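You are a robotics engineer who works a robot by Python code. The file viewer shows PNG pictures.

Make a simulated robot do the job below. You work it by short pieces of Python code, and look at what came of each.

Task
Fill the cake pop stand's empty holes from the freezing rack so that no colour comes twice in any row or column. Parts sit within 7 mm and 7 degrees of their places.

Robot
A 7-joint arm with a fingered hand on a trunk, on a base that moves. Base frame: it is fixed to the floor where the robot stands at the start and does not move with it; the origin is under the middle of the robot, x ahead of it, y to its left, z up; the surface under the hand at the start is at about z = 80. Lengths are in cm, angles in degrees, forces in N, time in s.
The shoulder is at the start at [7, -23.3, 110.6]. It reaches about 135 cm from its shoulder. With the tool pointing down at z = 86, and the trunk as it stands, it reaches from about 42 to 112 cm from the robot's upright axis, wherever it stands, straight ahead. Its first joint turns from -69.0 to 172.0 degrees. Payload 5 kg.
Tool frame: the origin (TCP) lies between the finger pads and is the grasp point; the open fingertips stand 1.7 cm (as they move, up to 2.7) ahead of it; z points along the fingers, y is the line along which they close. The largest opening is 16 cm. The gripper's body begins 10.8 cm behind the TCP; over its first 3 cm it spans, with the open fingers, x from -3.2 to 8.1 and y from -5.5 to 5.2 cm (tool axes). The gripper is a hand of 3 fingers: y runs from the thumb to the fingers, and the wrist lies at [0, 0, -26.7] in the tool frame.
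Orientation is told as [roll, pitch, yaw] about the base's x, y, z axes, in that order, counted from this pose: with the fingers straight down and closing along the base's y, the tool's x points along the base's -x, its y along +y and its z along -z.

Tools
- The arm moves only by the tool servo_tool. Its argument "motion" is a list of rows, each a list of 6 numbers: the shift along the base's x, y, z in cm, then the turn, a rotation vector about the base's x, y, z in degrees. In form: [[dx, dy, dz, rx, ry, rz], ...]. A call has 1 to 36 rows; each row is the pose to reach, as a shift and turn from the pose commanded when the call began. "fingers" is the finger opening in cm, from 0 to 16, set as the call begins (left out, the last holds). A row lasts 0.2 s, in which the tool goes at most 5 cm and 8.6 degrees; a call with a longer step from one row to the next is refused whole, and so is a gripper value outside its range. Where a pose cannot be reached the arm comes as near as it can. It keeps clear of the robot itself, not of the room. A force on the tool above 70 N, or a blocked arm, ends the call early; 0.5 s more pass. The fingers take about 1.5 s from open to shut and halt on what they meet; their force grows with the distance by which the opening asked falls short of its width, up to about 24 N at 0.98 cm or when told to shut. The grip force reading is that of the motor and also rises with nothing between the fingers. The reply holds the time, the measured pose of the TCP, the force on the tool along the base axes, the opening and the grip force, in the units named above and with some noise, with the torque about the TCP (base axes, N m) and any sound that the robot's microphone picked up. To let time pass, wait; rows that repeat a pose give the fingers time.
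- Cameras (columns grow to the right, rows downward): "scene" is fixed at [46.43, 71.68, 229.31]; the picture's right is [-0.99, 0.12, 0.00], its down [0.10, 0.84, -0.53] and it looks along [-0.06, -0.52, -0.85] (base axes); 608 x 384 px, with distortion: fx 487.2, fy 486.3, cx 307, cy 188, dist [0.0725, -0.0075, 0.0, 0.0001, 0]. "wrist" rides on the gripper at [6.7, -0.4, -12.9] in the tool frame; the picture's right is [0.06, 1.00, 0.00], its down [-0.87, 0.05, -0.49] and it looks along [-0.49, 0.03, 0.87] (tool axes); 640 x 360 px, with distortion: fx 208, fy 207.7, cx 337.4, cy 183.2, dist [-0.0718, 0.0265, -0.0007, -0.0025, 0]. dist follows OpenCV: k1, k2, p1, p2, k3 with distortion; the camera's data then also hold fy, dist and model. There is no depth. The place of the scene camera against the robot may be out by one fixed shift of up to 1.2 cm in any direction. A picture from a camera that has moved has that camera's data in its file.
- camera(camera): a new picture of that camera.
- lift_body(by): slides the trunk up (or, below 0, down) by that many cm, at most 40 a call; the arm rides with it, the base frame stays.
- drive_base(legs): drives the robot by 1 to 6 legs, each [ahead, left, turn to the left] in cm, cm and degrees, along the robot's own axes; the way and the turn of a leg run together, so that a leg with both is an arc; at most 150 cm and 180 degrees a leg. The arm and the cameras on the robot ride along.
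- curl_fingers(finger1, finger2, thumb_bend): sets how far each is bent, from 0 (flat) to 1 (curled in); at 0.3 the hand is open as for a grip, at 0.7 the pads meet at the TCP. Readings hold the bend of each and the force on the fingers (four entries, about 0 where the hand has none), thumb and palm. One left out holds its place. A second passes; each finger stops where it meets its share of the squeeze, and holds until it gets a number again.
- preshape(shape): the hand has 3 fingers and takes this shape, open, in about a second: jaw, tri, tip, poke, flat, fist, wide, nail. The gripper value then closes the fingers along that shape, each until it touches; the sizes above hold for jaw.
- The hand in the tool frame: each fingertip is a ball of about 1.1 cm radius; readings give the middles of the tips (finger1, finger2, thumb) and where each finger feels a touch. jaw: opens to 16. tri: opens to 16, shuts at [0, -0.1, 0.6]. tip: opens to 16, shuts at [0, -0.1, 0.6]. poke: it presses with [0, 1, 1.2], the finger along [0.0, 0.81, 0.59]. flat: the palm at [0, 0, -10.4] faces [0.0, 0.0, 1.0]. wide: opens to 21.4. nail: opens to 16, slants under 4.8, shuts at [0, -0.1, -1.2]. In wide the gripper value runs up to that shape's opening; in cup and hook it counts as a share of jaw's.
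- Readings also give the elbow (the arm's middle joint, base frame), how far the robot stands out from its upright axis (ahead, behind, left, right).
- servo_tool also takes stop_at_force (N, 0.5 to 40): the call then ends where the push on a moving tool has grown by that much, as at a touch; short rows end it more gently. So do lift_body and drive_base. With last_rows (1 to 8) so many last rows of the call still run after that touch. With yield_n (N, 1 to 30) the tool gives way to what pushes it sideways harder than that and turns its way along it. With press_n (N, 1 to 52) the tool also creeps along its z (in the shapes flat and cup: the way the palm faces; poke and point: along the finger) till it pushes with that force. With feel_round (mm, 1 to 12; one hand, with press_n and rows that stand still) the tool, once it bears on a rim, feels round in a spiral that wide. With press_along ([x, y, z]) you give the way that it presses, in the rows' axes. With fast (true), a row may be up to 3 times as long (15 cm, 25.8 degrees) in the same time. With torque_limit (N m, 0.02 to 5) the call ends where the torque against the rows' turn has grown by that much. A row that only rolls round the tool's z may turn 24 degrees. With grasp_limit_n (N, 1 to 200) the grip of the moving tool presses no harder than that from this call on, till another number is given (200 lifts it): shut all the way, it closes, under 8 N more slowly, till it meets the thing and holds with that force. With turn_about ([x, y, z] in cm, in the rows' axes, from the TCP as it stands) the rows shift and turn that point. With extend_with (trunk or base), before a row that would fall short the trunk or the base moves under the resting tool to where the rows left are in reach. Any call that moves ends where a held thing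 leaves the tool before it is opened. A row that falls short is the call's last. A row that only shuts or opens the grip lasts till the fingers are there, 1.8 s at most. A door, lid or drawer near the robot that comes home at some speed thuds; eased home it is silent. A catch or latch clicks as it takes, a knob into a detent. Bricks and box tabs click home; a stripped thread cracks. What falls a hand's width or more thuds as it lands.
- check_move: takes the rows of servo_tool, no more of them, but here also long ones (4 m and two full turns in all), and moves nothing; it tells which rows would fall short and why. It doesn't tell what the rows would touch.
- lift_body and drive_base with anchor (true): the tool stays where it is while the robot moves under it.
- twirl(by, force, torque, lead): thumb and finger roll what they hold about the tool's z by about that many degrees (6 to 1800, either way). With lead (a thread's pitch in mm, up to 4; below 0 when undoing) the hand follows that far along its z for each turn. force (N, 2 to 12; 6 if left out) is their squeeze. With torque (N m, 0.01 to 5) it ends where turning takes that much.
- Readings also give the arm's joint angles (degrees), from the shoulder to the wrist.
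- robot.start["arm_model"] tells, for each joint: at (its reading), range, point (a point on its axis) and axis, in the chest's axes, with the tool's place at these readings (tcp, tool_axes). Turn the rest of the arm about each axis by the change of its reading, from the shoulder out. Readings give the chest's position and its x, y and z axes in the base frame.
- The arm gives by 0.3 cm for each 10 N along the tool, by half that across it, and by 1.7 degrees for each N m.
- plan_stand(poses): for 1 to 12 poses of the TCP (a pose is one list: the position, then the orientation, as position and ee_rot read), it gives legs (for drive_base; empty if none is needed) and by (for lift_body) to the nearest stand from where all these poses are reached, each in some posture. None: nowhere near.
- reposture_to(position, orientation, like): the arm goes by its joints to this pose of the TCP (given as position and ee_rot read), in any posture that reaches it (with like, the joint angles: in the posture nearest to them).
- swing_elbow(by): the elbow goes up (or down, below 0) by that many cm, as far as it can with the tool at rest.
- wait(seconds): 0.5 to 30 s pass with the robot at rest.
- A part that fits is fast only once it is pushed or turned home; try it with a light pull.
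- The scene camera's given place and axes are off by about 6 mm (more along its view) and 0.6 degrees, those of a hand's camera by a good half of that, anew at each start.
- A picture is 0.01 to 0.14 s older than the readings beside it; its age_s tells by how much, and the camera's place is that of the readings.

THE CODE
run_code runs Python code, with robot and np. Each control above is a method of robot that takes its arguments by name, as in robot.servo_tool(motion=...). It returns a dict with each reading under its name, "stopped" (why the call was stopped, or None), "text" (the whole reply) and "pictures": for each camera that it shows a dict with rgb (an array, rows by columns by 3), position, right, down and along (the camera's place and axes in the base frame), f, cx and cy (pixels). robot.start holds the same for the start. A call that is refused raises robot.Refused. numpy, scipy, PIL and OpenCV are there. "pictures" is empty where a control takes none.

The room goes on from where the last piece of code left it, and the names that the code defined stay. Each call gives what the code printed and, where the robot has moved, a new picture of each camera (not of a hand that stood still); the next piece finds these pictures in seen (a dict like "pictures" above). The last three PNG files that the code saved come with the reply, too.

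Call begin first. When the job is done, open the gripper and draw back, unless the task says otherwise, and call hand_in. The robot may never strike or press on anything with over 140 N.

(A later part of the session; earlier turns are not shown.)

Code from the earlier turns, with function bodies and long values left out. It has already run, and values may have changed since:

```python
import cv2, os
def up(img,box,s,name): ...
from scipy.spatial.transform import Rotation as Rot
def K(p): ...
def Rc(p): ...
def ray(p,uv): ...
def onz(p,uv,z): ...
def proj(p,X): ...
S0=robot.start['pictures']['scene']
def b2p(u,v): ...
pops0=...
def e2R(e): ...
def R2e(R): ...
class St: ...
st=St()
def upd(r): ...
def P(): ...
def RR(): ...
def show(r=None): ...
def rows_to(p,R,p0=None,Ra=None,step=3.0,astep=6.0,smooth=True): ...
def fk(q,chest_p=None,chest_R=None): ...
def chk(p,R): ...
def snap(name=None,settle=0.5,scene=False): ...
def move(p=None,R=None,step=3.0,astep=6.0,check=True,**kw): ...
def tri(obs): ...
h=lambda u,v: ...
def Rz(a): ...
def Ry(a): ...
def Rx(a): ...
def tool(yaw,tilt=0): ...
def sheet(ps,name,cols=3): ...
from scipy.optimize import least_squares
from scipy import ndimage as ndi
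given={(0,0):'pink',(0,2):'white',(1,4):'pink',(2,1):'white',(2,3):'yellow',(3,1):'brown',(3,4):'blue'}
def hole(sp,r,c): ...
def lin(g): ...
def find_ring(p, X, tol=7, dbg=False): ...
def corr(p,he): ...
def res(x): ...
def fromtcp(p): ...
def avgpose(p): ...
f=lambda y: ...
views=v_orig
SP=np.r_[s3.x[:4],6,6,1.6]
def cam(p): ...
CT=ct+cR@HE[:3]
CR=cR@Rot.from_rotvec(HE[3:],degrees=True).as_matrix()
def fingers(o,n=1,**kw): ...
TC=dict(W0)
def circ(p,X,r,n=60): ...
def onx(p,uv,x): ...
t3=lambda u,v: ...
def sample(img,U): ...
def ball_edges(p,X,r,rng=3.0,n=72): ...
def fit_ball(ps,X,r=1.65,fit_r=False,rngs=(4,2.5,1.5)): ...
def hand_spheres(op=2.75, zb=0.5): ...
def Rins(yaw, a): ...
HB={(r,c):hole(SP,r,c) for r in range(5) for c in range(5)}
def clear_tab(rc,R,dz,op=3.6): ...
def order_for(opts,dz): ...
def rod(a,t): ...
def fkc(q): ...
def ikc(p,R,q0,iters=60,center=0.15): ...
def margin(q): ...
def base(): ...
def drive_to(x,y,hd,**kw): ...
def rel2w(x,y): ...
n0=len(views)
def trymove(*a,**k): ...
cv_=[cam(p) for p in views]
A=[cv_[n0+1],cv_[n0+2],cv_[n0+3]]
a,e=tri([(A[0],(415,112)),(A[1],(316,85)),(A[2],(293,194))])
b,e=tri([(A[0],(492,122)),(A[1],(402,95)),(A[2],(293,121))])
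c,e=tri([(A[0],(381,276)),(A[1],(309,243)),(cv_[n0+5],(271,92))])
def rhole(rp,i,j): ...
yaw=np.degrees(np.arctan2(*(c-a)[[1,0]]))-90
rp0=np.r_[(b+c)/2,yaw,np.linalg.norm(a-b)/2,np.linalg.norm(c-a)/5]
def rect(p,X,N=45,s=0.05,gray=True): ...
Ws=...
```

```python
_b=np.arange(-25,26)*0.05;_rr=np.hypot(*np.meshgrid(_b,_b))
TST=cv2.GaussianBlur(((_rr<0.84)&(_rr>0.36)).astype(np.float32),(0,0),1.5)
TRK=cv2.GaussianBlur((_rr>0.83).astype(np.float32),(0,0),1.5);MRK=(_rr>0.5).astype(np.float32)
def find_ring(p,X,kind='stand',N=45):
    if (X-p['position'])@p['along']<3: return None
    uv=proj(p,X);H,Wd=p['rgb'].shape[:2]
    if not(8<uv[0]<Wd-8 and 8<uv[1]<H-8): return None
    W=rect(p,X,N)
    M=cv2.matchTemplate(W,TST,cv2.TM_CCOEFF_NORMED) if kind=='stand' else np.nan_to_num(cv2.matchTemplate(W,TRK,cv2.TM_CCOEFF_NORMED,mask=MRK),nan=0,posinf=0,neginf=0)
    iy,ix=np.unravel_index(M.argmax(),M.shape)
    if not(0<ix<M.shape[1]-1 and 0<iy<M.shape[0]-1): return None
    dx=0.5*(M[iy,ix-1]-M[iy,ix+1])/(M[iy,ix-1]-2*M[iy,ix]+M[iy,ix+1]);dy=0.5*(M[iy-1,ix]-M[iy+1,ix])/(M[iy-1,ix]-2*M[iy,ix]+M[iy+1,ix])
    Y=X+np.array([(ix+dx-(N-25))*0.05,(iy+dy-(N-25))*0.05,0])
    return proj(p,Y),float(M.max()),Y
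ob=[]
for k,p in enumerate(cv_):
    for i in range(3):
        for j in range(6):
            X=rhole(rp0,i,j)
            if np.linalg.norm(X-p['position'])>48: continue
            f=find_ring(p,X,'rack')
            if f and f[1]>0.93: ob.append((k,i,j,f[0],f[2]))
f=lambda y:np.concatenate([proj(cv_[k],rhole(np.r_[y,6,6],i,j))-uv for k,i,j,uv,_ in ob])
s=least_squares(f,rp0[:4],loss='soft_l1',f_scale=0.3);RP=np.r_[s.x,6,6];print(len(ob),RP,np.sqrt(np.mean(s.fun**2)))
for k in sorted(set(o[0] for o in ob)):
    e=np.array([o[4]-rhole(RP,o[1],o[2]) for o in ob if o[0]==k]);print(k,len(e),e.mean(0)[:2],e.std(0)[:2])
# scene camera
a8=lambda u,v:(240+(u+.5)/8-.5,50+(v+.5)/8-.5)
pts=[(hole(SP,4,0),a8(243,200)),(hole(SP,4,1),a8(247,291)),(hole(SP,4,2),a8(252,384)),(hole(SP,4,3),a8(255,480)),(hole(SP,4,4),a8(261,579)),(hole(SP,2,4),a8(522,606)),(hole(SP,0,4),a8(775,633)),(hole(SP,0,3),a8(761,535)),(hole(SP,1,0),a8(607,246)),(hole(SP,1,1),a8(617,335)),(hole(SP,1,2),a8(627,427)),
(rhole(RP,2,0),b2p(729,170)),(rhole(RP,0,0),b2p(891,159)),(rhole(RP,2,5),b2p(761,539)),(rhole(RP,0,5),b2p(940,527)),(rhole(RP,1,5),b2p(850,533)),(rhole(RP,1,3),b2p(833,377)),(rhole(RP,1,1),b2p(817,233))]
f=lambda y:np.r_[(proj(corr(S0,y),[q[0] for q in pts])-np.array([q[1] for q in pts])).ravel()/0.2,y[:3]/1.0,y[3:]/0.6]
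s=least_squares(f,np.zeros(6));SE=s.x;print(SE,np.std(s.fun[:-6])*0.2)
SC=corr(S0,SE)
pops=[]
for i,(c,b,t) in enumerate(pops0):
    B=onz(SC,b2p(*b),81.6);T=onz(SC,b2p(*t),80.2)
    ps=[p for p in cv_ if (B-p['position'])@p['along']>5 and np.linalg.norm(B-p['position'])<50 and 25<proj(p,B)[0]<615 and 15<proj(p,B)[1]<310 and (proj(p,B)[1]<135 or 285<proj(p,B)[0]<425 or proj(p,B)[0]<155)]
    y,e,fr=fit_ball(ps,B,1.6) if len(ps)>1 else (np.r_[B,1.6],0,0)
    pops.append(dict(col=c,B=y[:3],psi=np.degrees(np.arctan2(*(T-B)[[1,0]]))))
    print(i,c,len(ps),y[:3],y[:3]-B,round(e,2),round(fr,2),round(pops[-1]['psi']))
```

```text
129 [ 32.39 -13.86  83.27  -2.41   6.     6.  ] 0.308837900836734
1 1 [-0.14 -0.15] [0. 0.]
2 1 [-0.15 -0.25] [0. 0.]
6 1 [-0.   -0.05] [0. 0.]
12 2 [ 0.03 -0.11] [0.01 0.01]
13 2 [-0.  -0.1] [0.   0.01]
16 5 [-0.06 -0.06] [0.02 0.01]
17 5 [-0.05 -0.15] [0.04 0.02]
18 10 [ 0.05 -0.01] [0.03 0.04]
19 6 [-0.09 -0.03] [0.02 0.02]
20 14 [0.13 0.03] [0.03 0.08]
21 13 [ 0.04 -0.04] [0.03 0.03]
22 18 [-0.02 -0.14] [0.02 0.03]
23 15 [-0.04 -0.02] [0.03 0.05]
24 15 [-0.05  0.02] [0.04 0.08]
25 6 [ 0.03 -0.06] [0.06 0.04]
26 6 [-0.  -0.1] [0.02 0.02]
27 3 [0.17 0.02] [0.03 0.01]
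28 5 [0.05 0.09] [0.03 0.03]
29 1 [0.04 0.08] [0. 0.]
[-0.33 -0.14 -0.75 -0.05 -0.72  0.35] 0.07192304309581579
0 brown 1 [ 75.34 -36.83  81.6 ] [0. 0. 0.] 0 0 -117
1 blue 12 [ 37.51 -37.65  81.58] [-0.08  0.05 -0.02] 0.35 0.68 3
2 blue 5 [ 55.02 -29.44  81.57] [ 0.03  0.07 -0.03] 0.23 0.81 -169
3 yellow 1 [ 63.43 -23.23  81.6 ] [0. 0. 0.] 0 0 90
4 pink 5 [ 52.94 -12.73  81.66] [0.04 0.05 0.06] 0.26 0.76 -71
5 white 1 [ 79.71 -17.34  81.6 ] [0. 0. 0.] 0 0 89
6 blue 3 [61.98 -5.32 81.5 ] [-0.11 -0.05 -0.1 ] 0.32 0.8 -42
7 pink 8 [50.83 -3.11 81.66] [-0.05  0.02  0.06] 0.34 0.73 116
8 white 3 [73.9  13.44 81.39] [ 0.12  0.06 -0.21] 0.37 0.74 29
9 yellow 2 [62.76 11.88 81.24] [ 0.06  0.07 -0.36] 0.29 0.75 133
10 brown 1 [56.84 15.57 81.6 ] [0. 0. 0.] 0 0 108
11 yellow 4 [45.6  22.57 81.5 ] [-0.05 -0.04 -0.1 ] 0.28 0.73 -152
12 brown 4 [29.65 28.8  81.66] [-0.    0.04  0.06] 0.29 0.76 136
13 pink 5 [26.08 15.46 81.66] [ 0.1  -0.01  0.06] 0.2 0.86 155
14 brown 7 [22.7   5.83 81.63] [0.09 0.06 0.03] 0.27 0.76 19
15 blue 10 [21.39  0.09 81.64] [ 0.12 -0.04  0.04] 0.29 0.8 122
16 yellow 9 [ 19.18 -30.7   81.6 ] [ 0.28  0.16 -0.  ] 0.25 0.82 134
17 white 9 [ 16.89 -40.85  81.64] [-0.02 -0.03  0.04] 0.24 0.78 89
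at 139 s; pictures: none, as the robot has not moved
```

```python
LS=9.4
def unit(v): v=np.array(v,float);return v/np.linalg.norm(v)
def sdir(psi,el=-8.6): return np.array([np.cos(np.radians(psi))*np.cos(np.radians(el)),np.sin(np.radians(psi))*np.cos(np.radians(el)),np.sin(np.radians(el))])
def strip(p,B,d,s0=1.0,s1=11.5,w=1.5,ds=0.05):
    n=unit(np.cross(d,B-p['position']));S=np.arange(s0,s1,ds);Wv=np.arange(-w,w+1e-6,0.025)
    X=B+S[:,None,None]*d+Wv[None,:,None]*n
    U=proj(p,X.reshape(-1,3)).reshape(len(S),len(Wv),2)
    return sample(cv2.cvtColor(p['rgb'],cv2.COLOR_RGB2GRAY),U),S,Wv,n
def stick_obs(p,B,d,sa=2.6,sb=8.3,w=1.5,s1=11.5):
    I,S,Wv,n=strip(p,B,d,w=w,s1=s1)
    G=np.gradient(ndi.gaussian_filter(I,(2,1)),axis=1);k=8
    Gl=np.roll(G,k,1);Gr=-np.roll(G,-k,1);Rg=Gl+Gr-0.5*abs(Gl-Gr);Rg[:,:k+1]=0;Rg[:,-k-1:]=0
    sel=np.where((S>=sa)&(S<=sb))[0];t=(S[sel]-sa)/(sb-sa)
    cap=max(np.percentile(Rg[sel].max(1),40)*1.3,0.5);Rc_=Rg.clip(-cap,cap)
    best=(-1e9,0,0);nW=len(Wv)
    for ia in range(k+2,nW-k-2):
        ib=np.arange(k+2,nW-k-2)
        idx=np.round(ia+(ib[:,None]-ia)*t[None,:]).astype(int)
        sc=Rc_[sel[None,:],idx].mean(1);j=sc.argmax()
        if sc[j]>best[0]: best=(sc[j],ia,ib[j])
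    _,ia,ib=best;c=ia+(ib-ia)*t;pts=[]
    for i,ci in zip(sel,c):
        ci=int(round(ci));lo=max(ci-3,1);hi=min(ci+4,nW-1);j=lo+Rg[i,lo:hi].argmax();a,b,cc=Rg[i,j-1:j+2];den=a-2*b+cc
        pts.append((S[i],Wv[j]+(0.025*np.clip(0.5*(a-cc)/den,-1,1) if den<0 else 0),b))
    pts=np.array(pts);wt=pts[:,2].clip(0,cap)/cap
    s=least_squares(lambda y:(y[0]+y[1]*pts[:,0]-pts[:,1])*wt,[Wv[ia]-sa*(Wv[ib]-Wv[ia])/(sb-sa),(Wv[ib]-Wv[ia])/(sb-sa)],loss='cauchy',f_scale=0.02);w0,k1=s.x
    line=lambda off:ndi.map_coordinates(I,[np.arange(len(S)),(w0+k1*S+off+w)/0.025],order=1,mode='nearest')
    prof=(line(-.07)+line(0)+line(.07))/3-(line(-.4)+line(.4))/2
    g=-np.gradient(ndi.gaussian_filter1d(prof,1.5));m=8
    step=np.array([prof[max(i-m,0):i+1].mean()-prof[i:i+m+1].mean() for i in range(len(S))]);step[S<sb-0.8]=-1e9
    j=step.argmax();lo=max(j-4,1);j=lo+g[lo:min(j+5,len(S)-1)].argmax();a,b,cc=g[j-1:j+2];den=a-2*b+cc
    se=S[j]+(0.05*np.clip(0.5*(a-cc)/den,-1,1) if den<0 else 0)
    tip=B+se*d+(w0+k1*se)*n;root=B+sa*d+(w0+k1*sa)*n
    vis=cv2.cvtColor(I.clip(0,255).astype(np.uint8),cv2.COLOR_GRAY2RGB);vis=cv2.resize(vis,None,fx=1.5,fy=3,interpolation=cv2.INTER_CUBIC)
    for ss in[sa,(sa+se)/2,se]: cv2.circle(vis,(int((w0+k1*ss+w)/0.025*1.5),int((ss-1)/0.05*3)),2,(255,0,0),-1)
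    return dict(tip=tip,root=root,se=se,w0=w0,k=k1,score=best[0],step=step.max(),vis=vis,uv=proj(p,tip))
vs=[]
for i in[2,4,6,7,11,13,14,17]:
    o=pops[i];B=o['B'].copy();B[2]=81.6;d=sdir(o['psi']);ob=[]
    for p in cv_:
        ok=all((X-p['position'])@p['along']>5 and np.linalg.norm(X-p['position'])<42 and 25<proj(p,X)[0]<615 and 15<proj(p,X)[1]<310 and (proj(p,X)[1]<140 or 280<proj(p,X)[0]<430) for X in[B,B+d*10])
        if ok:
            s=stick_obs(p,B,d)
            if s['score']>2: ob.append((p,s['uv']));vs.append(s['vis']);print('   ',i,round(s['se'],2),round(s['w0'],2),round(s['k'],3),round(s['score'],1),round(s['step']))
    if len(ob)>1:
        T,e=tri(ob);print(i,T,np.linalg.norm(T-o['B']),e)
sheet(vs[:20],'a.png',10)
```

```text
2 9.65 -0.09 0.016 17.6 60
    2 9.6 -0.02 0.017 17.9 67
2 [ 45.68 -31.31  80.27] 9.615724441543781 [0.23, 0.27]
    4 9.53 0.01 -0.006 17.1 42
    4 9.45 0.03 -0.009 14.2 34
4 [ 55.86 -21.63  80.34] 9.464611576125643 [0.17, 0.13]
    6 9.43 0.05 0.014 14.8 36
    7 9.54 -0.09 -0.009 16.6 31
    7 9.5 0.01 -0.011 17.8 40
    7 9.58 0.07 -0.01 19.9 54
7 [46.62  5.33 80.45] 9.501120655539477 [0.2, 0.21, 0.07]
    11 9.41 -0.07 0.0 13.8 32
    11 9.59 -0.1 0.005 18.0 41
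    11 9.61 -0.03 0.002 19.2 57
11 [37.31 18.06 80.39] 9.498279526731716 [0.58, 0.19, 0.61]
    13 9.69 -0.11 0.006 15.1 29
    13 9.69 -0.0 -0.0 12.4 38
    13 10.04 0.01 0.011 14.5 79
    13 10.05 -0.0 0.008 15.4 69
13 [17.35 19.38 80.4 ] 9.653993051032312 [1.01, 0.8, 0.41, 0.89]
    14 9.55 0.03 -0.019 14.6 39
    14 9.42 0.06 -0.016 21.0 55
14 [31.6   8.79 80.22] 9.477466151162336 [0.4, 0.5]
    17 9.7 -0.01 -0.002 22.6 46
    17 9.92 -0.04 0.011 18.7 35
    17 9.58 -0.01 0.004 22.3 64
17 [ 16.96 -31.33  80.33] 9.609205016771558 [0.46, 0.4, 0.22]
at 139 s; pictures: a.png
```

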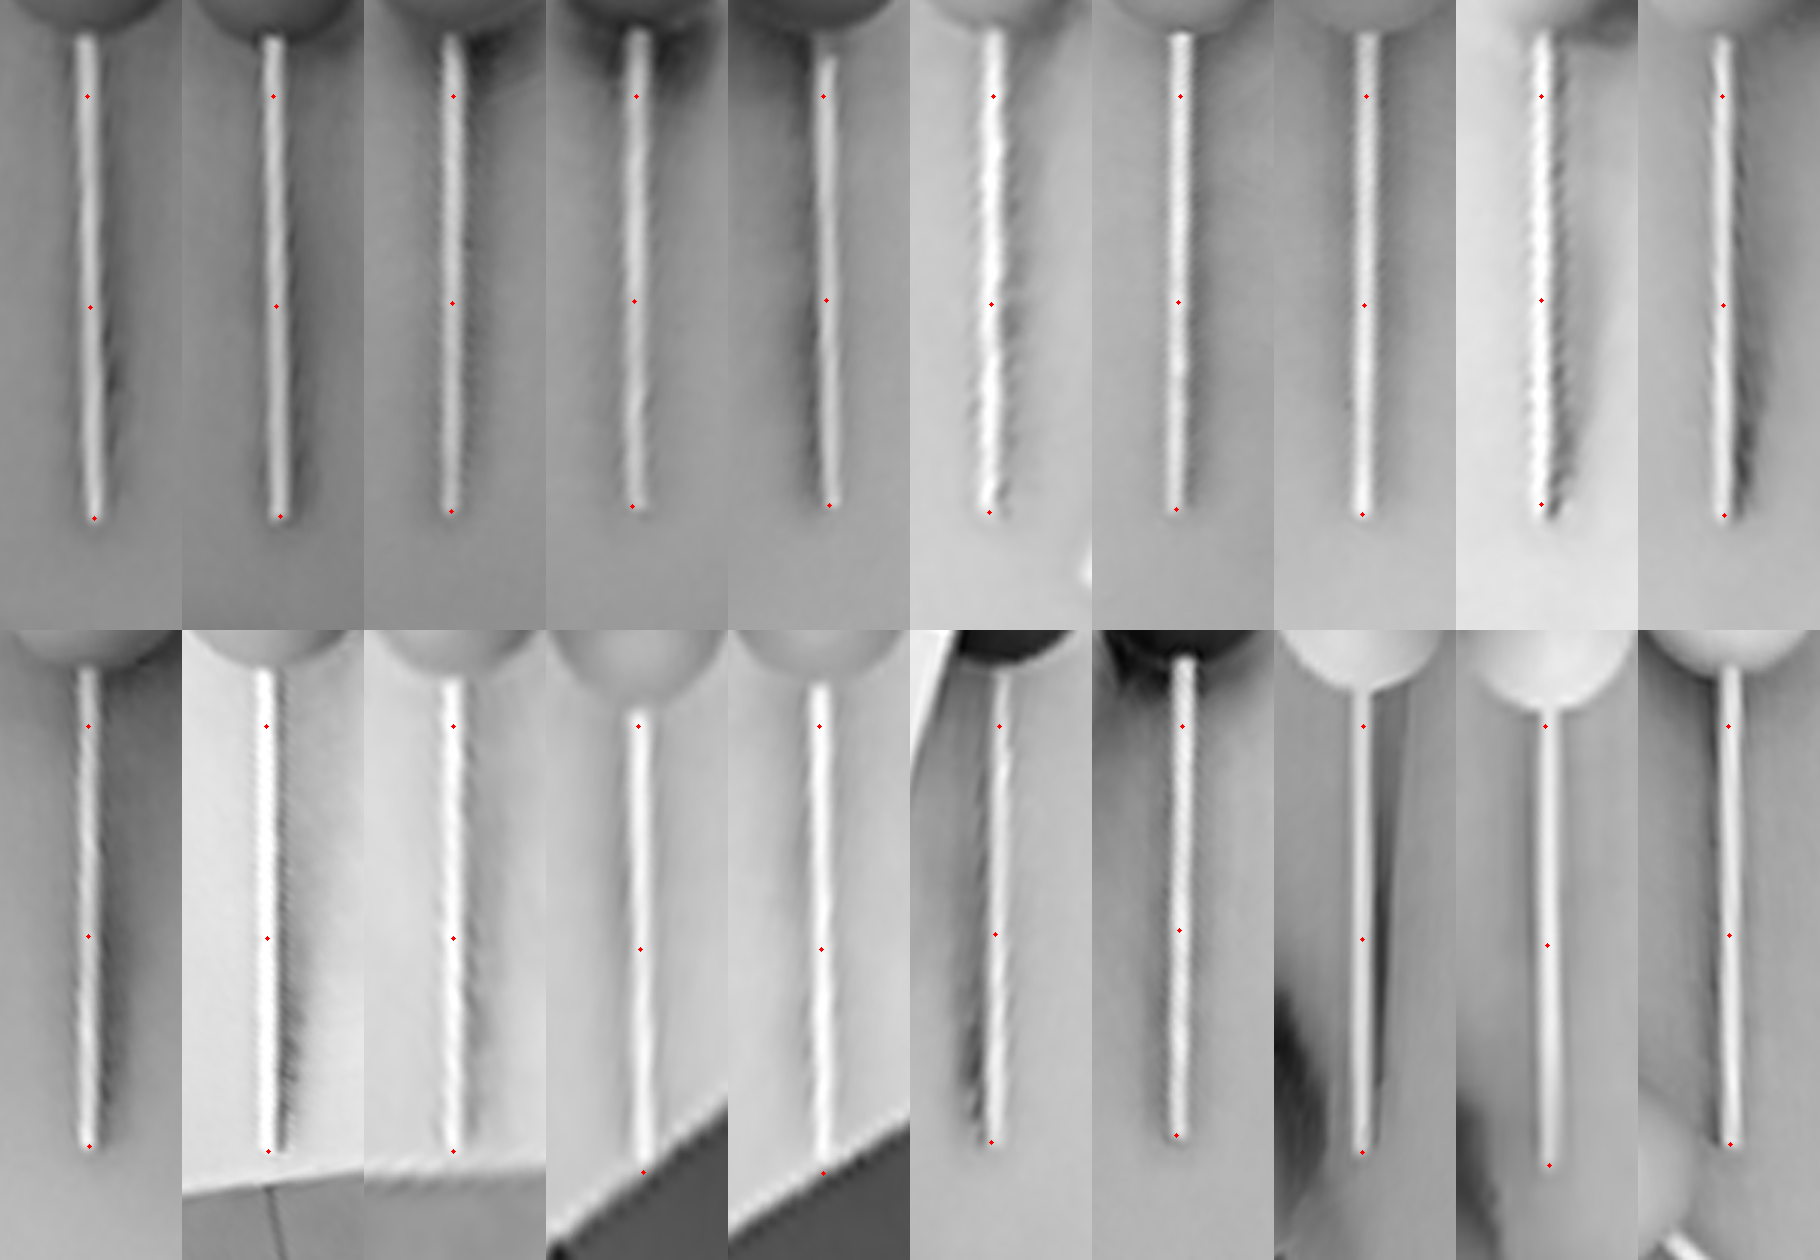

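```python
import itertools
COL=['pink','white','yellow','brown','blue']
sols=[]
def solve(g,k=0):
    if k==25: sols.append(dict(g));return
    r,c=divmod(k,5)
    if (r,c) in g: return solve(g,k+1)
    for col in COL:
        if all(g.get((r,j))!=col and g.get((j,c))!=col for j in range(5)):
            g[(r,c)]=col;solve(g,k+1);del g[(r,c)]
solve(dict(given));print(len(sols))
for s in sols[:3]:
    for r in range(5): print([s[(r,c)].upper() if (r,c) in given else s[(r,c)] for c in range(5)])
    print()
LS=9.5
BT=np.array([0,0.18,0.7])
def hand_spheres(op=2.75,bt=BT):
    e=(op-3.3)/2;S=[]
    def chain(pts):
        for a,b in zip(pts[:-1],pts[1:]):
            for t in np.linspace(0,1,7): S.append(np.array(a)*(1-t)+np.array(b)*t)
    chain([[0,-2.8-e,0.5,1.1],[0,-3.85-e*.85,-1.6,1.2],[0,-6.1-e*.4,-5.2,1.5],[0,-3.6,-10.7,1.5]])
    for sx in(1.5,-1.5): chain([[sx,2.7+e,0.6,1.1],[sx,4.45+e*.85,-1.35,1.2],[sx,5.8+e*.4,-5.2,1.35],[sx,3.6,-10.7,1.35]])
    for y in(-2.6,0,2.6):
        for z in(-13,-15): S.append([0,y,z,3.3])
    for x in(-4.5,4,6.5):
        for y in(-1.5,0.7): S.append([x,y,-12.7,2.0])
    for z,r in[(-20,3.5),(-26.7,4.2),(-31,5)]: S.append([0,0,z,r])
    S=np.array(S,float);S[:,:3]-=bt;return S
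def dbox(C,cen,yaw,half):
    q=abs((C-cen)@Rz(yaw))-half
    return np.linalg.norm(np.maximum(q,0),axis=1)+np.minimum(q.max(1),0)
def dseg(C,a,b):
    t=((C-a)@(b-a)/((b-a)@(b-a))).clip(0,1);return np.linalg.norm(C-a-t[:,None]*(b-a),axis=1)
filled=dict(given);rackfill={}
def env_d(C,rad,skip=None,table=True):
    D={}
    if table: D['table']=C[:,2]-80
    D['rack']=dbox(C,np.r_[RP[:2],80],RP[3],np.array([9.1,18.1,RP[2]-80]))
    D['stand']=np.min([dbox(C,np.r_[HB[(r,2)][:2],80],SP[3],np.array([3.05,15.1,HB[(r,2)][2]-80])) for r in range(5)],0)
    for k in filled:
        if k==skip: continue
        b=HB[k]+[0,0,6.96];D[k]=np.minimum(np.linalg.norm(C-b,axis=1)-1.6,dseg(C,HB[k],b)-0.2)
    for k in rackfill:
        if ('r',)+k==skip: continue
        a=rhole(RP,*k);b=a+[0,0,7];D[('r',)+k]=np.minimum(np.linalg.norm(C-b,axis=1)-1.6,dseg(C,a,b)-0.2)
    for i,o in enumerate(pops):
        if o.get('gone') or i==skip: continue
        D[i]=np.minimum(np.linalg.norm(C-o['B'],axis=1)-1.6,dseg(C,o['B'],o['B']+LS*sdir(o['psi']))-0.2)
    return {k:float((v-rad).min()) for k,v in D.items()}
def hand_clear(B,R,op,skip=None,table=True,n=3):
    S=hand_spheres(op);D=env_d(S[:,:3]@R.T+B,S[:,3],skip,table)
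    return [(k,round(v,2)) for k,v in sorted(D.items(),key=lambda t:t[1])[:n]]
for o in pops: o['B'][2]=81.6
for i,o in enumerate(pops):
    print(i,o['col'],round(o['psi']),hand_clear(o['B'],tool(o['psi'],12),4.6,i))
```

```text
1
['PINK', 'blue', 'WHITE', 'brown', 'yellow']
['brown', 'yellow', 'blue', 'white', 'PINK']
['blue', 'WHITE', 'pink', 'YELLOW', 'brown']
['white', 'BROWN', 'yellow', 'pink', 'BLUE']
['yellow', 'pink', 'brown', 'blue', 'white']

0 brown -117 [('table', 0.29), (3, 9.87), (5, 12.31)]
1 blue 3 [('stand', -3.11), ('rack', -0.38), ('table', 0.29)]
2 blue -169 [('table', 0.29), (4, 3.42), (3, 6.42)]
3 yellow 90 [('table', 0.29), (2, 3.05), (4, 3.13)]
4 pink -71 [('table', 0.29), (6, 3.88), ('rack', 4.81)]
5 white 89 [('table', 0.29), (6, 6.99), (3, 9.13)]
6 blue -42 [('table', 0.29), (4, 4.31), (3, 5.9)]
7 pink 116 [('table', 0.29), ('rack', 2.98), (6, 5.1)]
8 white 29 [('table', 0.29), (9, 5.97), (10, 10.12)]
9 yellow 133 [('table', 0.29), (10, 2.76), (8, 4.83)]
10 brown 108 [('table', 0.29), (9, 0.44), (11, 7.3)]
11 yellow -152 [('table', 0.29), (10, 4.9), (9, 6.12)]
12 brown 136 [('table', 0.29), (13, 5.94), (11, 10.26)]
13 pink 155 [('table', 0.29), (14, 2.55), ('rack', 4.17)]
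14 brown 19 [('rack', -1.02), ('table', 0.29), (15, 0.49)]
15 blue 122 [('rack', -1.92), ('table', 0.29), (14, 1.56)]
16 yellow 134 [('rack', -0.97), (17, -0.06), ('table', 0.29)]
17 white 89 [('stand', -1.26), ('table', 0.29), ((0, 2), 4.49)]
at 139 s; pictures: none, as the robot has not moved
```

```python
SOL=sols[0]
def cur_yaw():
    # continuous yaw of the tool, unwrapped by the last joint
    y=RR()[:,1];a=np.degrees(np.arctan2(-y[0],y[1]));g=base()[2]+32-st.r['joint angles'][6]
    return a+360*np.round((g-a)/360)
def cur_tilt():
    R=Rz(-cur_yaw())@RR();return np.degrees(np.arctan2(R[0,2],-R[2,2]))
def goto(p,yaw,tilt,R=None,step=3.5,astep=7.5,**kw):
    p=np.array(p,float);y0,t0,p0=cur_yaw(),cur_tilt(),P()
    n=max(1,int(np.ceil(np.hypot(yaw-y0,tilt-t0)/75)))
    for k in range(1,n+1):
        f=k/n;Rk=tool(y0+(yaw-y0)*f,t0+(tilt-t0)*f) if (k<n or R is None) else R
        r=move(p0+(p-p0)*f,Rk,step=step,astep=astep,**kw)
        if r['stopped']: raise RuntimeError('stopped')
    return r
def fit_ball_z(p,B,z=81.6,rngs=(6,3,1.5)):
    y=np.array(B[:2],float)
    for rng in rngs:
        e=ball_edges(p,np.r_[y,z],1.6,rng);d=ray(p,e);o=p['position']
        def f(v):
            X=np.r_[v[:2],z]-o;D=np.linalg.norm(X);return (np.arccos(np.clip(d@X/D,-1,1))-np.arcsin(v[2]/D))*208
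        s=least_squares(lambda v:np.r_[f(v),(v[2]-1.59)/0.01],np.r_[y,1.6],loss='cauchy',f_scale=0.4);y=s.x[:2]
    return np.r_[y,z],float(np.mean(abs(s.fun)<0.6))
def overlay(p,balls=(),pts=(),box=None,s=3):
    im=p['rgb'];x0,y0,x1,y1=box or (0,0,640,360)
    im=cv2.resize(im[y0:y1,x0:x1],None,fx=s,fy=s,interpolation=cv2.INTER_CUBIC)
    T=lambda U:np.round(((np.array(U)-[x0,y0]+.5)*s-.5)*16).astype(np.int32)
    for B in balls: cv2.polylines(im,[T(circ(p,B,1.6))],True,(0,255,0),1,cv2.LINE_AA,4)
    for X in pts: cv2.circle(im,tuple(int(v) for v in T(proj(p,X))),28,(255,0,0),-1,cv2.LINE_AA,4)
    return im
def look_pop(i,stick=True):
    o=pops[i];p=cam(snap());B,q=fit_ball_z(p,o['B']);msg=f"pop {i} B {B} d {B-o['B']} q {q:.2f}"
    if q>0.4: o['B']=B
    if stick:
        s=stick_obs(p,o['B'],sdir(o['psi']));dv=s['tip']-s['root'];psi=np.degrees(np.arctan2(dv[1],dv[0]));psi=o['psi']+(psi-o['psi']+180)%360-180
        msg+=f" psi {psi:.1f} ({psi-o['psi']:.1f}) sc {s['score']:.1f} w0 {s['w0']:.2f} se {s['se']:.2f}"
        if s['score']>2 and abs(s['w0'])<0.4: o['psi']=psi
    print(msg);return p
def save(ims,name='a.png',cols=None):
    H=max(i.shape[0] for i in ims);W=max(i.shape[1] for i in ims)
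    sheet([np.pad(i,((0,H-i.shape[0]),(0,W-i.shape[1]),(0,0))) for i in ims],name,cols or len(ims))
upd(robot.preshape(shape='jaw'));fingers(4.8,2)
goto([40,10,100],116,0)
drive_to(-48,-3,40)
i=7;o=pops[i];R=tool(o['psi'],12)
goto(o['B']-R@BT+[0,0,7],o['psi'],12);p1=look_pop(i);show()
R=tool(o['psi'],12);move(o['B']-R@BT+[0,0,3],R);p2=look_pop(i);show()
save([overlay(p,[o['B']],[o['B']+LS*sdir(o['psi'])],(240,100,460,320)) for p in(p1,p2)])
```

```text
pop 7 B [50.93 -3.15 81.6 ] d [ 0.1  -0.05  0.  ] q 0.90 psi 116.0 (-0.2) sc 17.5 w0 -0.00 se 9.89
t 149.2 pos [50.91, -3.25, 89.07] rot [-0.1, -11.9, 116.3] F [0.5, 1.3, -0.3] open 4.89 ff 0.1 q [-33.9, 128.9, 11.9, 87.8, -52.7, 41.3, -48.2] elbow [17.98, -33.87, 138.56] base [-48.32, -2.92, 40.5]
pop 7 B [50.83 -3.13 81.6 ] d [-0.1   0.02  0.  ] q 0.86 psi 115.7 (-0.4) sc 20.4 w0 0.02 se 9.95
t 151.2 pos [51.24, -3.12, 85.41] rot [0.2, -11.9, 115.8] F [0.6, -0.4, 0.5] open 4.89 ff 0.0 q [-36.9, 128.1, 12.4, 87.7, -50.5, 39.5, -47.1] elbow [18.6, -33.59, 136.88] base [-48.32, -2.93, 40.5]
at 151 s; pictures: scene, wrist, a.png
```

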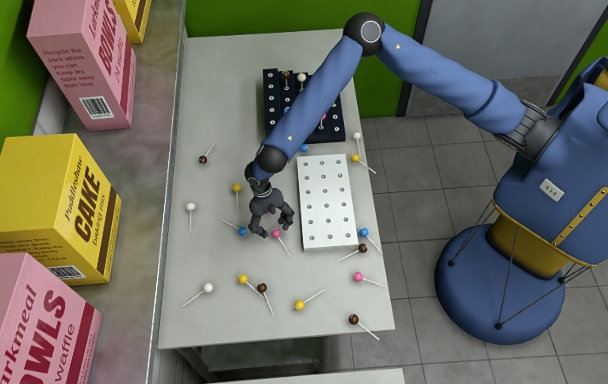

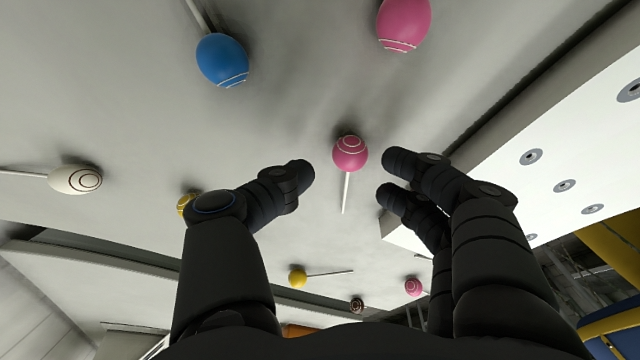

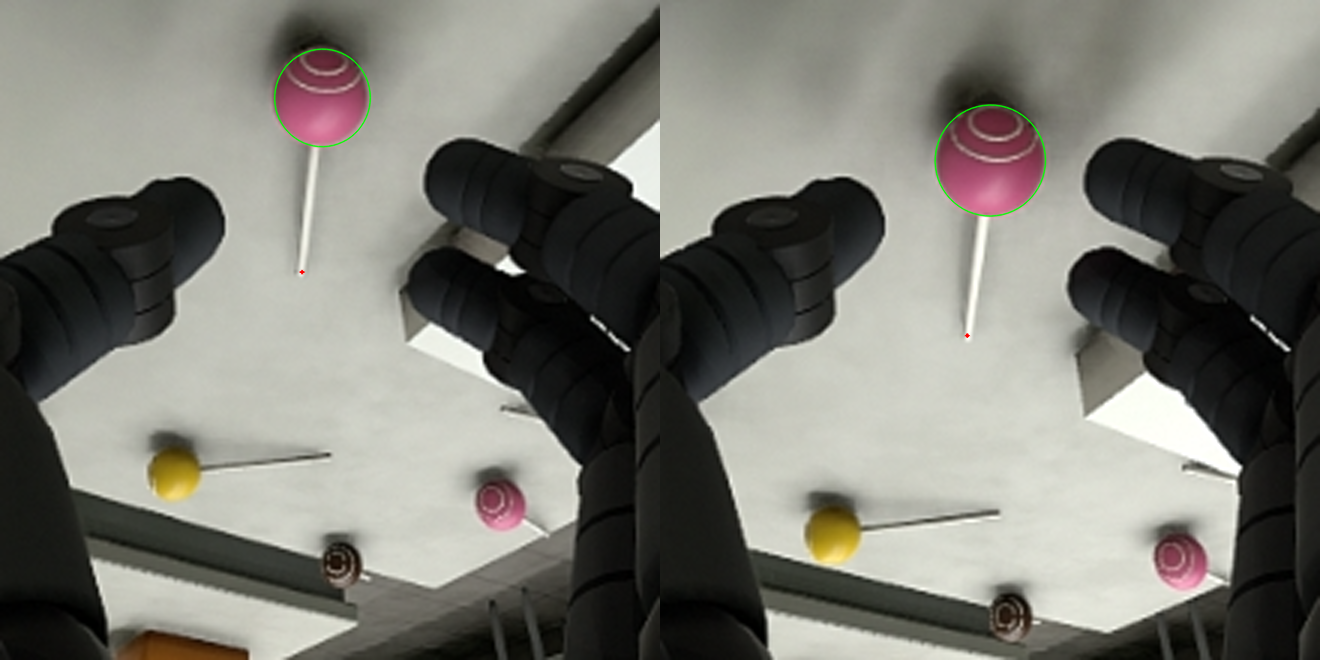

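```python
def est(p):
    R=Rc(p)@CR.T;return p['position']-R@CT,R
def shift(dp,rv=(0,0,0),step=1.0,astep=4.0,hold=0,**kw):
    dp=np.array(dp,float);rv=np.array(rv,float)
    n=max(1,int(np.ceil(max(np.linalg.norm(dp)/step,np.linalg.norm(rv)/astep))))
    m=[[float(x) for x in np.r_[dp,rv]*k/n] for k in range(1,n+1)];m+=[m[-1]]*hold
    return upd(robot.servo_tool(motion=m,**kw))
t,Re=est(p2);shift(o['B']-Re@BT+[0,0,1.0]-t,step=0.7)
p3=look_pop(i,False);t,Re=est(p3);d=o['B']-Re@BT-t;print(d)
r=shift(d,step=0.3,stop_at_force=4);p4=look_pop(i,False);t,Re=est(p4);print('ball in tool',Re.T@(o['B']-t));show()
r=fingers(0,1,grasp_limit_n=8);print(r['text'])
p5=cam(snap());print(st.r['text'])
r=shift([0,0,3],step=0.7);p6=cam(snap());print(st.r['text'])
save([overlay(p,[],[],(260,110,440,290)) for p in(p4,p5,p6)])
```

```text
pop 7 B [50.81 -3.12 81.6 ] d [-0.02  0.01  0.  ] q 0.92
[-0.04  0.03 -1.05]
pop 7 B [50.81 -3.12 81.6 ] d [-0.  0.  0.] q 0.93
ball in tool [-0.04  0.17  0.67]
t 154.8 pos [51.11, -3.28, 82.29] rot [0.2, -11.9, 115.8] F [-0.6, 0.0, -0.2] open 4.89 ff 0.0 q [-39.4, 126.7, 13.6, 88.0, -49.7, 37.3, -47.0] elbow [19.62, -33.85, 134.61] base [-48.32, -2.93, 40.5]
t: 156.5
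position: [51.12, -3.28, 82.29]
ee_rot: [0.2, -11.9, 115.8]
ft_force: [0.5, -0.1, -0.3]
mean force: [-0.11, 0.04, 0.15]
wrist_torque: [-0.02, 0.02, 0.0]
opening: 2.5
finger_force: 6.0
shape: jaw
bend: [0.65, 0.64, 0.64]
finger forces: [1.5, 2.0, 0.0, 0.0, 3.8, 0.0]
fingertips: [[1.51, 2.23, 0.6], [-1.51, 2.31, 0.56], [0.06, -2.32, 0.41]]
touch: [[0.9, 1.46, 0.69], [-1.05, 1.62, 0.63], [-0.04, -1.31, 0.51]]
joint angles: [-39.4, 126.7, 13.6, 88.0, -49.7, 37.3, -47.0]
elbow: [19.62, -33.85, 134.61]
joints allow a turn about the tool's z of: [230.0, -150.0]
trunk travel left (down, up): [-49.7, 44.3]
robot x, y, heading: [-48.32, -2.93, 40.5]
stands out: [82.9, 28.0, 28.0, 77.5]
chest position: [-47.56, -3.08, 110.44]
chest axes: [[0.7606, 0.6492, -0.0038], [-0.6491, 0.7606, 0.0059], [0.0067, -0.002, 1.0]]
t: 157.0
position: [51.11, -3.28, 82.29]
ee_rot: [0.2, -11.9, 115.8]
ft_force: [-0.3, 0.5, 0.7]
mean force: [0.08, -0.1, -0.1]
wrist_torque: [0.01, 0.03, -0.03]
opening: 2.39
finger_force: 6.6
shape: jaw
bend: [0.65, 0.64, 0.64]
finger forces: [1.8, 2.5, 0.0, 0.0, 4.9, 0.1]
fingertips: [[1.49, 2.14, 0.65], [-1.51, 2.31, 0.56], [-0.01, -2.33, 0.47]]
touch: [[0.89, 1.45, 0.59], [-1.04, 1.48, 0.65], [0.03, -1.41, 0.64]]
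joint angles: [-39.4, 126.7, 13.6, 88.0, -49.7, 37.3, -47.0]
elbow: [19.62, -33.85, 134.61]
trunk travel left (down, up): [-49.7, 44.3]
robot x, y, heading: [-48.32, -2.93, 40.5]
stands out: [82.9, 28.0, 28.0, 77.5]
chest position: [-47.57, -3.08, 110.45]
chest axes: [[0.7606, 0.6492, -0.0037], [-0.6491, 0.7606, 0.0059], [0.0067, -0.002, 1.0]]
t: 158.9
position: [51.26, -3.25, 85.19]
ee_rot: [0.2, -11.9, 115.8]
ft_force: [-0.2, 0.0, -0.2]
mean force: [0.11, 0.28, -0.14]
wrist_torque: [0.0, 0.01, 0.02]
opening: 2.42
finger_force: 7.9
shape: jaw
bend: [0.65, 0.64, 0.64]
finger forces: [2.7, 3.3, 0.0, 0.0, 6.4, 0.1]
fingertips: [[1.49, 2.14, 0.65], [-1.51, 2.31, 0.56], [-0.01, -2.33, 0.47]]
touch: [[0.94, 1.37, 0.59], [-0.99, 1.46, 0.54], [-0.01, -1.38, 0.51]]
joint angles: [-36.9, 127.6, 12.9, 87.8, -51.2, 39.2, -47.5]
elbow: [19.07, -33.94, 136.29]
trunk travel left (down, up): [-49.7, 44.3]
robot x, y, heading: [-48.32, -2.93, 40.5]
stands out: [82.9, 28.0, 28.0, 77.0]
chest position: [-47.57, -3.08, 110.44]
chest axes: [[0.7606, 0.6492, -0.0037], [-0.6491, 0.7607, 0.0059], [0.0067, -0.002, 1.0]]
at 159 s; pictures: scene, wrist, a.png
```

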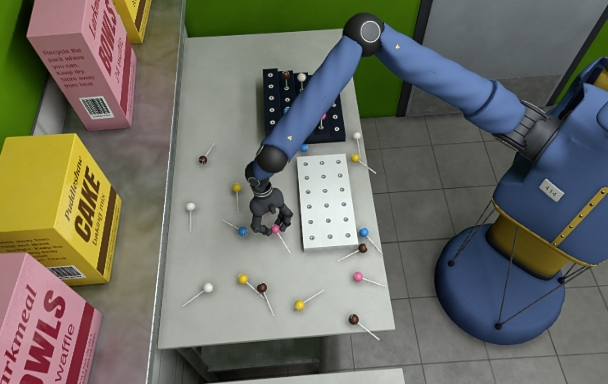

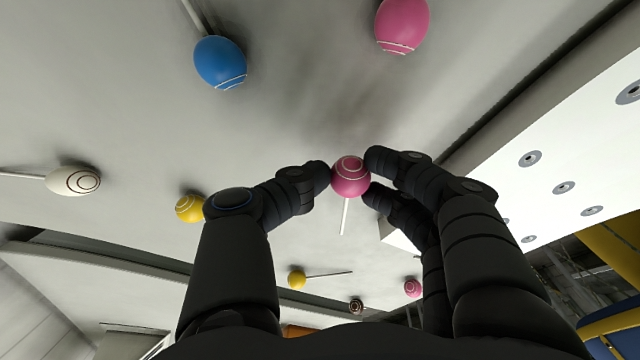

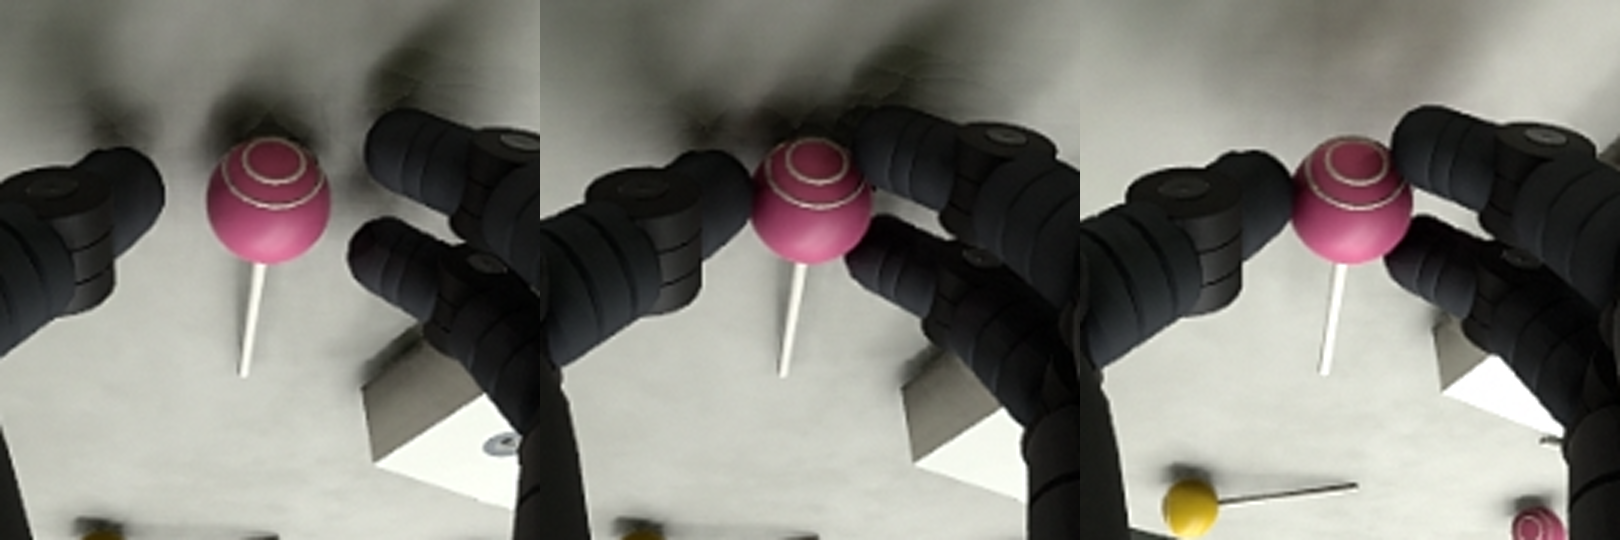

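```python
held={}
def tcam(p): q=dict(TC);q['rgb']=p['rgb'];return q
def ball_in_hand(p,B0=BT):
    q=tcam(p);y=np.array(B0,float)
    for rng in(4,2.5,1.5):
        d=ray(q,ball_edges(q,y,1.6,rng))
        def f(v):
            X=v-CT;D=np.linalg.norm(X);return np.r_[(np.arccos(np.clip(d@X/D,-1,1))-np.arcsin(1.59/D))*208,[v[0]/0.15]*8]
        s=least_squares(f,y,loss='cauchy',f_scale=0.4);y=s.x
    return y,float(np.mean(abs(s.fun[:-8])<0.6))
def tip_in_hand(p,B,d0,w=1.5):
    q=tcam(p);d=unit(d0)
    for it in range(2):
        v=unit(B-CT);sn=np.linalg.norm(np.cross(v,d))
        # first point of the stick that is clear of the ball's outline
        ss=np.arange(1.7,9,0.1);X=B+ss[:,None]*d-CT;ang=np.arccos((X@v)/np.linalg.norm(X,axis=1));sa=ss[np.argmax(ang>np.arcsin(1.85/np.linalg.norm(B-CT)))]
        s=stick_obs(q,B,d,sa=sa,sb=max(7.8,min(sa+2,8.4)),w=w if it==0 else 0.9,s1=12.5)
        r_=unit(s['tip']-CT);e=unit(d-(d@r_)*r_);E=s['tip']-e*0.19*abs(d@r_);r_=unit(E-CT)
        oc=CT-B;b=oc@r_;disc=b*b-(oc@oc-LS*LS)
        t=-b+np.sqrt(max(disc,0));T=CT+t*r_;d=unit(T-B)
    return T,d,s
def measure(p,d0=None,verbose=True):
    d0=held['d'] if d0 is None else d0
    B,q=ball_in_hand(p,held.get('B',BT));T,d,s=tip_in_hand(p,B,d0)
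    if verbose: print(f"in hand B {B} q {q:.2f} T {T} d {d.round(3).tolist()} moved {np.degrees(np.arccos(np.clip(d@unit(d0),-1,1))):.1f} deg  sc {s['score']:.1f} step {s['step']:.0f} w0 {s['w0']:.2f} se {s['se']:.2f}")
    return dict(B=B,T=T,d=d,q=q,s=s)
d0=Re.T@sdir(o['psi']);print(d0.round(3).tolist())
for p in(p4,p5,p6): m=measure(p,d0)
held.update(m);o['gone']=True
def align(R,d):
    w=R@d;ax=np.cross(w,[0,0,-1.]);a=np.arctan2(np.linalg.norm(ax),-w[2])
    return Rot.from_rotvec(unit(ax)*a).as_matrix()@R if a>1e-6 else R
goto(P()+[0,0,13],o['psi'],12)
phi=15;aa=np.degrees(np.arccos(held['d'][2]));R=align(tool(phi+180,-aa),held['d'])
H=rhole(RP,2,4)
goto([45,-5,99],phi+180,-aa,R);p=cam(snap());show();m=measure(p)
save([overlay(tcam(p),[m['B']],[m['T']],(240,100,460,320)),m['s']['vis']])
```

```text
[-0.937, -0.004, 0.351]
in hand B [-0.03  0.16  0.66] q 0.90 T [-8.97  0.14  3.9 ] d [-0.94, -0.003, 0.341] moved 0.6 deg  sc 20.0 step 34 w0 0.03 se 9.87
in hand B [-0.02  0.21  0.62] q 0.72 T [-8.95  0.11  3.87] d [-0.94, -0.01, 0.342] moved 0.6 deg  sc 19.8 step 33 w0 0.02 se 9.87
in hand B [0.01 0.22 0.59] q 0.77 T [-8.88  0.22  3.94] d [-0.935, -0.001, 0.353] moved 0.3 deg  sc 9.1 step 30 w0 0.00 se 9.88
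t 165.1 pos [45.01, -5.17, 98.88] rot [-0.8, 69.3, -165.8] F [0.4, -1.4, -0.7] open 2.38 ff 8.0 q [5.2, 113.2, -15.6, 134.9, -31.2, -53.0, -127.7] elbow [7.08, -54.71, 132.19] base [-48.32, -2.93, 40.5]
in hand B [-0.4   0.28  1.23] q 0.64 T [-9.32  0.17  4.5 ] d [-0.939, -0.011, 0.344] moved 0.8 deg  sc 3.8 step 20 w0 -0.22 se 9.87
at 165 s; pictures: scene, wrist, a.png
```

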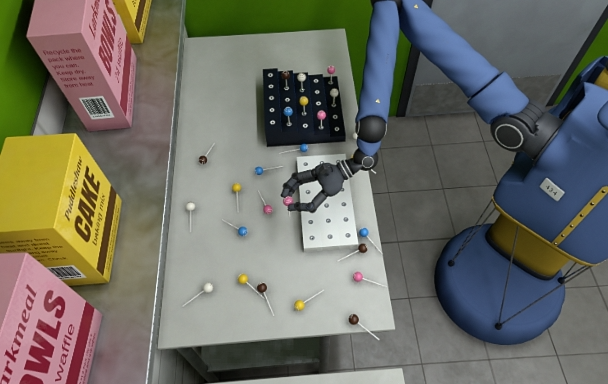

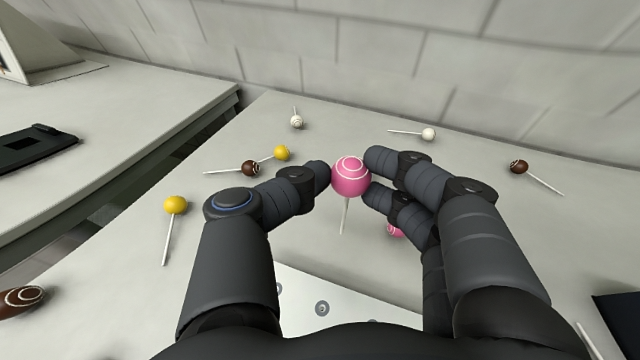

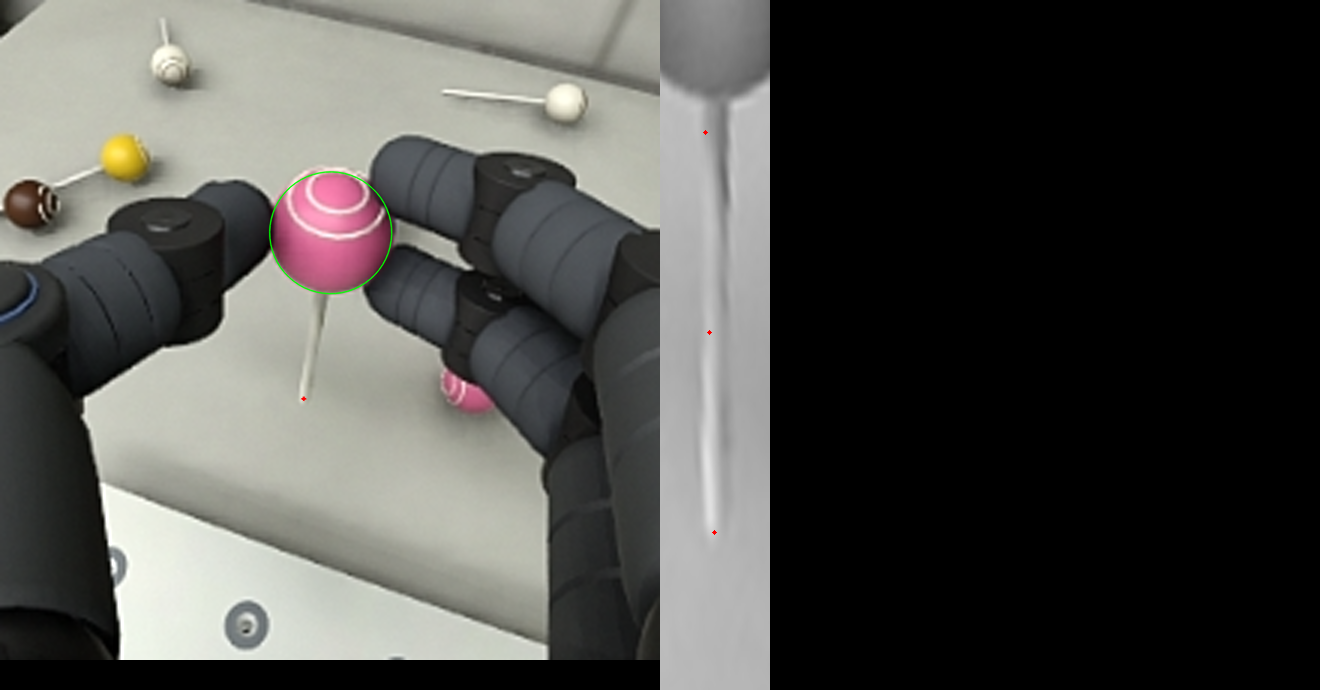

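```python
def ball_in_hand(p,B0=BT):
    q=tcam(p);y=np.array(B0,float);tp=p['tips'];x0=np.clip((tp[0,1]-tp[1,1])*-0.5,-0.15,0.15)*0
    for rng in(3.5,2.2,1.5):
        d=ray(q,ball_edges(q,y,1.6,rng))
        def f(v):
            X=np.r_[x0,v]-CT;D=np.linalg.norm(X);return (np.arccos(np.clip(d@X/D,-1,1))-np.arcsin(1.59/D))*208
        s=least_squares(f,y[1:],loss='cauchy',f_scale=0.4);y=np.r_[x0,s.x]
    return y,float(np.mean(abs(s.fun)<0.6))
def localize(p,kind,target,verbose=True,thr=0.92):
    pts=[rhole(RP,i,j) for i in range(3) for j in range(6) if (i,j) not in rackfill] if kind=='rack' else [HB[k] for k in HB if k not in filled]
    ob=[]
    for X in pts:
        if np.linalg.norm(X-target)>14: continue
        f=find_ring(p,X,kind,N=37)
        if f and f[1]>thr: ob.append((X,f[0],f[2]-X,f[1]))
    if not ob:
        if verbose: print('no rings')
        return p,0
    Xs=np.array([o[0] for o in ob]);U=np.array([o[1] for o in ob]);wt=np.array([1/(1+(np.linalg.norm(o[0]-target)/9)**2) for o in ob])
    def mk(y):
        q=dict(p);Rr=Rot.from_rotvec(y[3:],degrees=True).as_matrix();q['position']=target+Rr@(p['position']-target)+y[:3];q['right'],q['down'],q['along']=(Rr@Rc(p)).T;return q
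    s=least_squares(lambda y:np.r_[((proj(mk(y),Xs).reshape(-1,2)-U)*wt[:,None]).ravel()/0.15,y[:3]/0.12,y[3:]/0.12],np.zeros(6),loss='soft_l1')
    q=mk(s.x)
    if verbose: print(f"rings {len(ob)} corr {s.x} rms px {np.sqrt(np.mean((proj(q,Xs).reshape(-1,2)-U)**2)):.2f}")
    return q,len(ob)
def tip_world(q):
    t,R=est(q);return t+R@held['T'],R@held['d']
held.update(measure(p6,d0));measure(p)
goto(H+[0,0,3]-R@held['T'],phi+180,-aa,R)
q,n=localize(cam(snap()),'rack',H);T,dw=tip_world(q);print(T-H,dw.round(3).tolist());show()
i1=overlay(q,[],[T,H],(260,160,440,320),4)
shift(H+[0,0,0.8]-T,step=0.7)
q,n=localize(cam(snap()),'rack',H);T,dw=tip_world(q);print(T-H,dw.round(3).tolist());show()
save([i1,overlay(q,[],[T,H],(260,160,440,320),4)])
```

```text
in hand B [0.   0.22 0.6 ] q 0.77 T [-8.89  0.22  3.95] d [-0.936, -0.001, 0.353] moved 0.2 deg  sc 9.2 step 30 w0 0.00 se 9.88
in hand B [0.   0.25 0.61] q 0.58 T [-8.87  0.14  4.02] d [-0.933, -0.011, 0.359] moved 0.7 deg  sc 3.5 step 19 w0 -0.26 se 9.90
rings 4 corr [-0.04 -0.04  0.03  0.01  0.   -0.03] rms px 0.05
[-0.06 -0.11  3.01] [-0.004, -0.001, -1.0]
t 167.1 pos [38.12, -5.26, 95.91] rot [0.2, 69.1, -164.7] F [-0.4, 0.0, 0.8] open 2.41 ff 8.3 q [3.3, 114.2, -16.6, 142.8, -33.9, -60.6, -121.8] elbow [7.77, -53.94, 132.89] base [-48.32, -2.92, 40.5]
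rings 3 corr [-0.02  0.01 -0.05 -0.    0.01 -0.02] rms px 0.05
[0.07 0.12 0.87] [-0.004, -0.001, -1.0]
t 168.7 pos [38.35, -4.91, 93.92] rot [0.2, 69.1, -164.6] F [0.2, -0.1, 0.1] open 2.42 ff 7.3 q [3.7, 110.2, -18.7, 142.2, -30.5, -63.0, -127.9] elbow [8.64, -54.91, 129.13] base [-48.32, -2.92, 40.5]
at 169 s; pictures: scene, wrist, a.png
```

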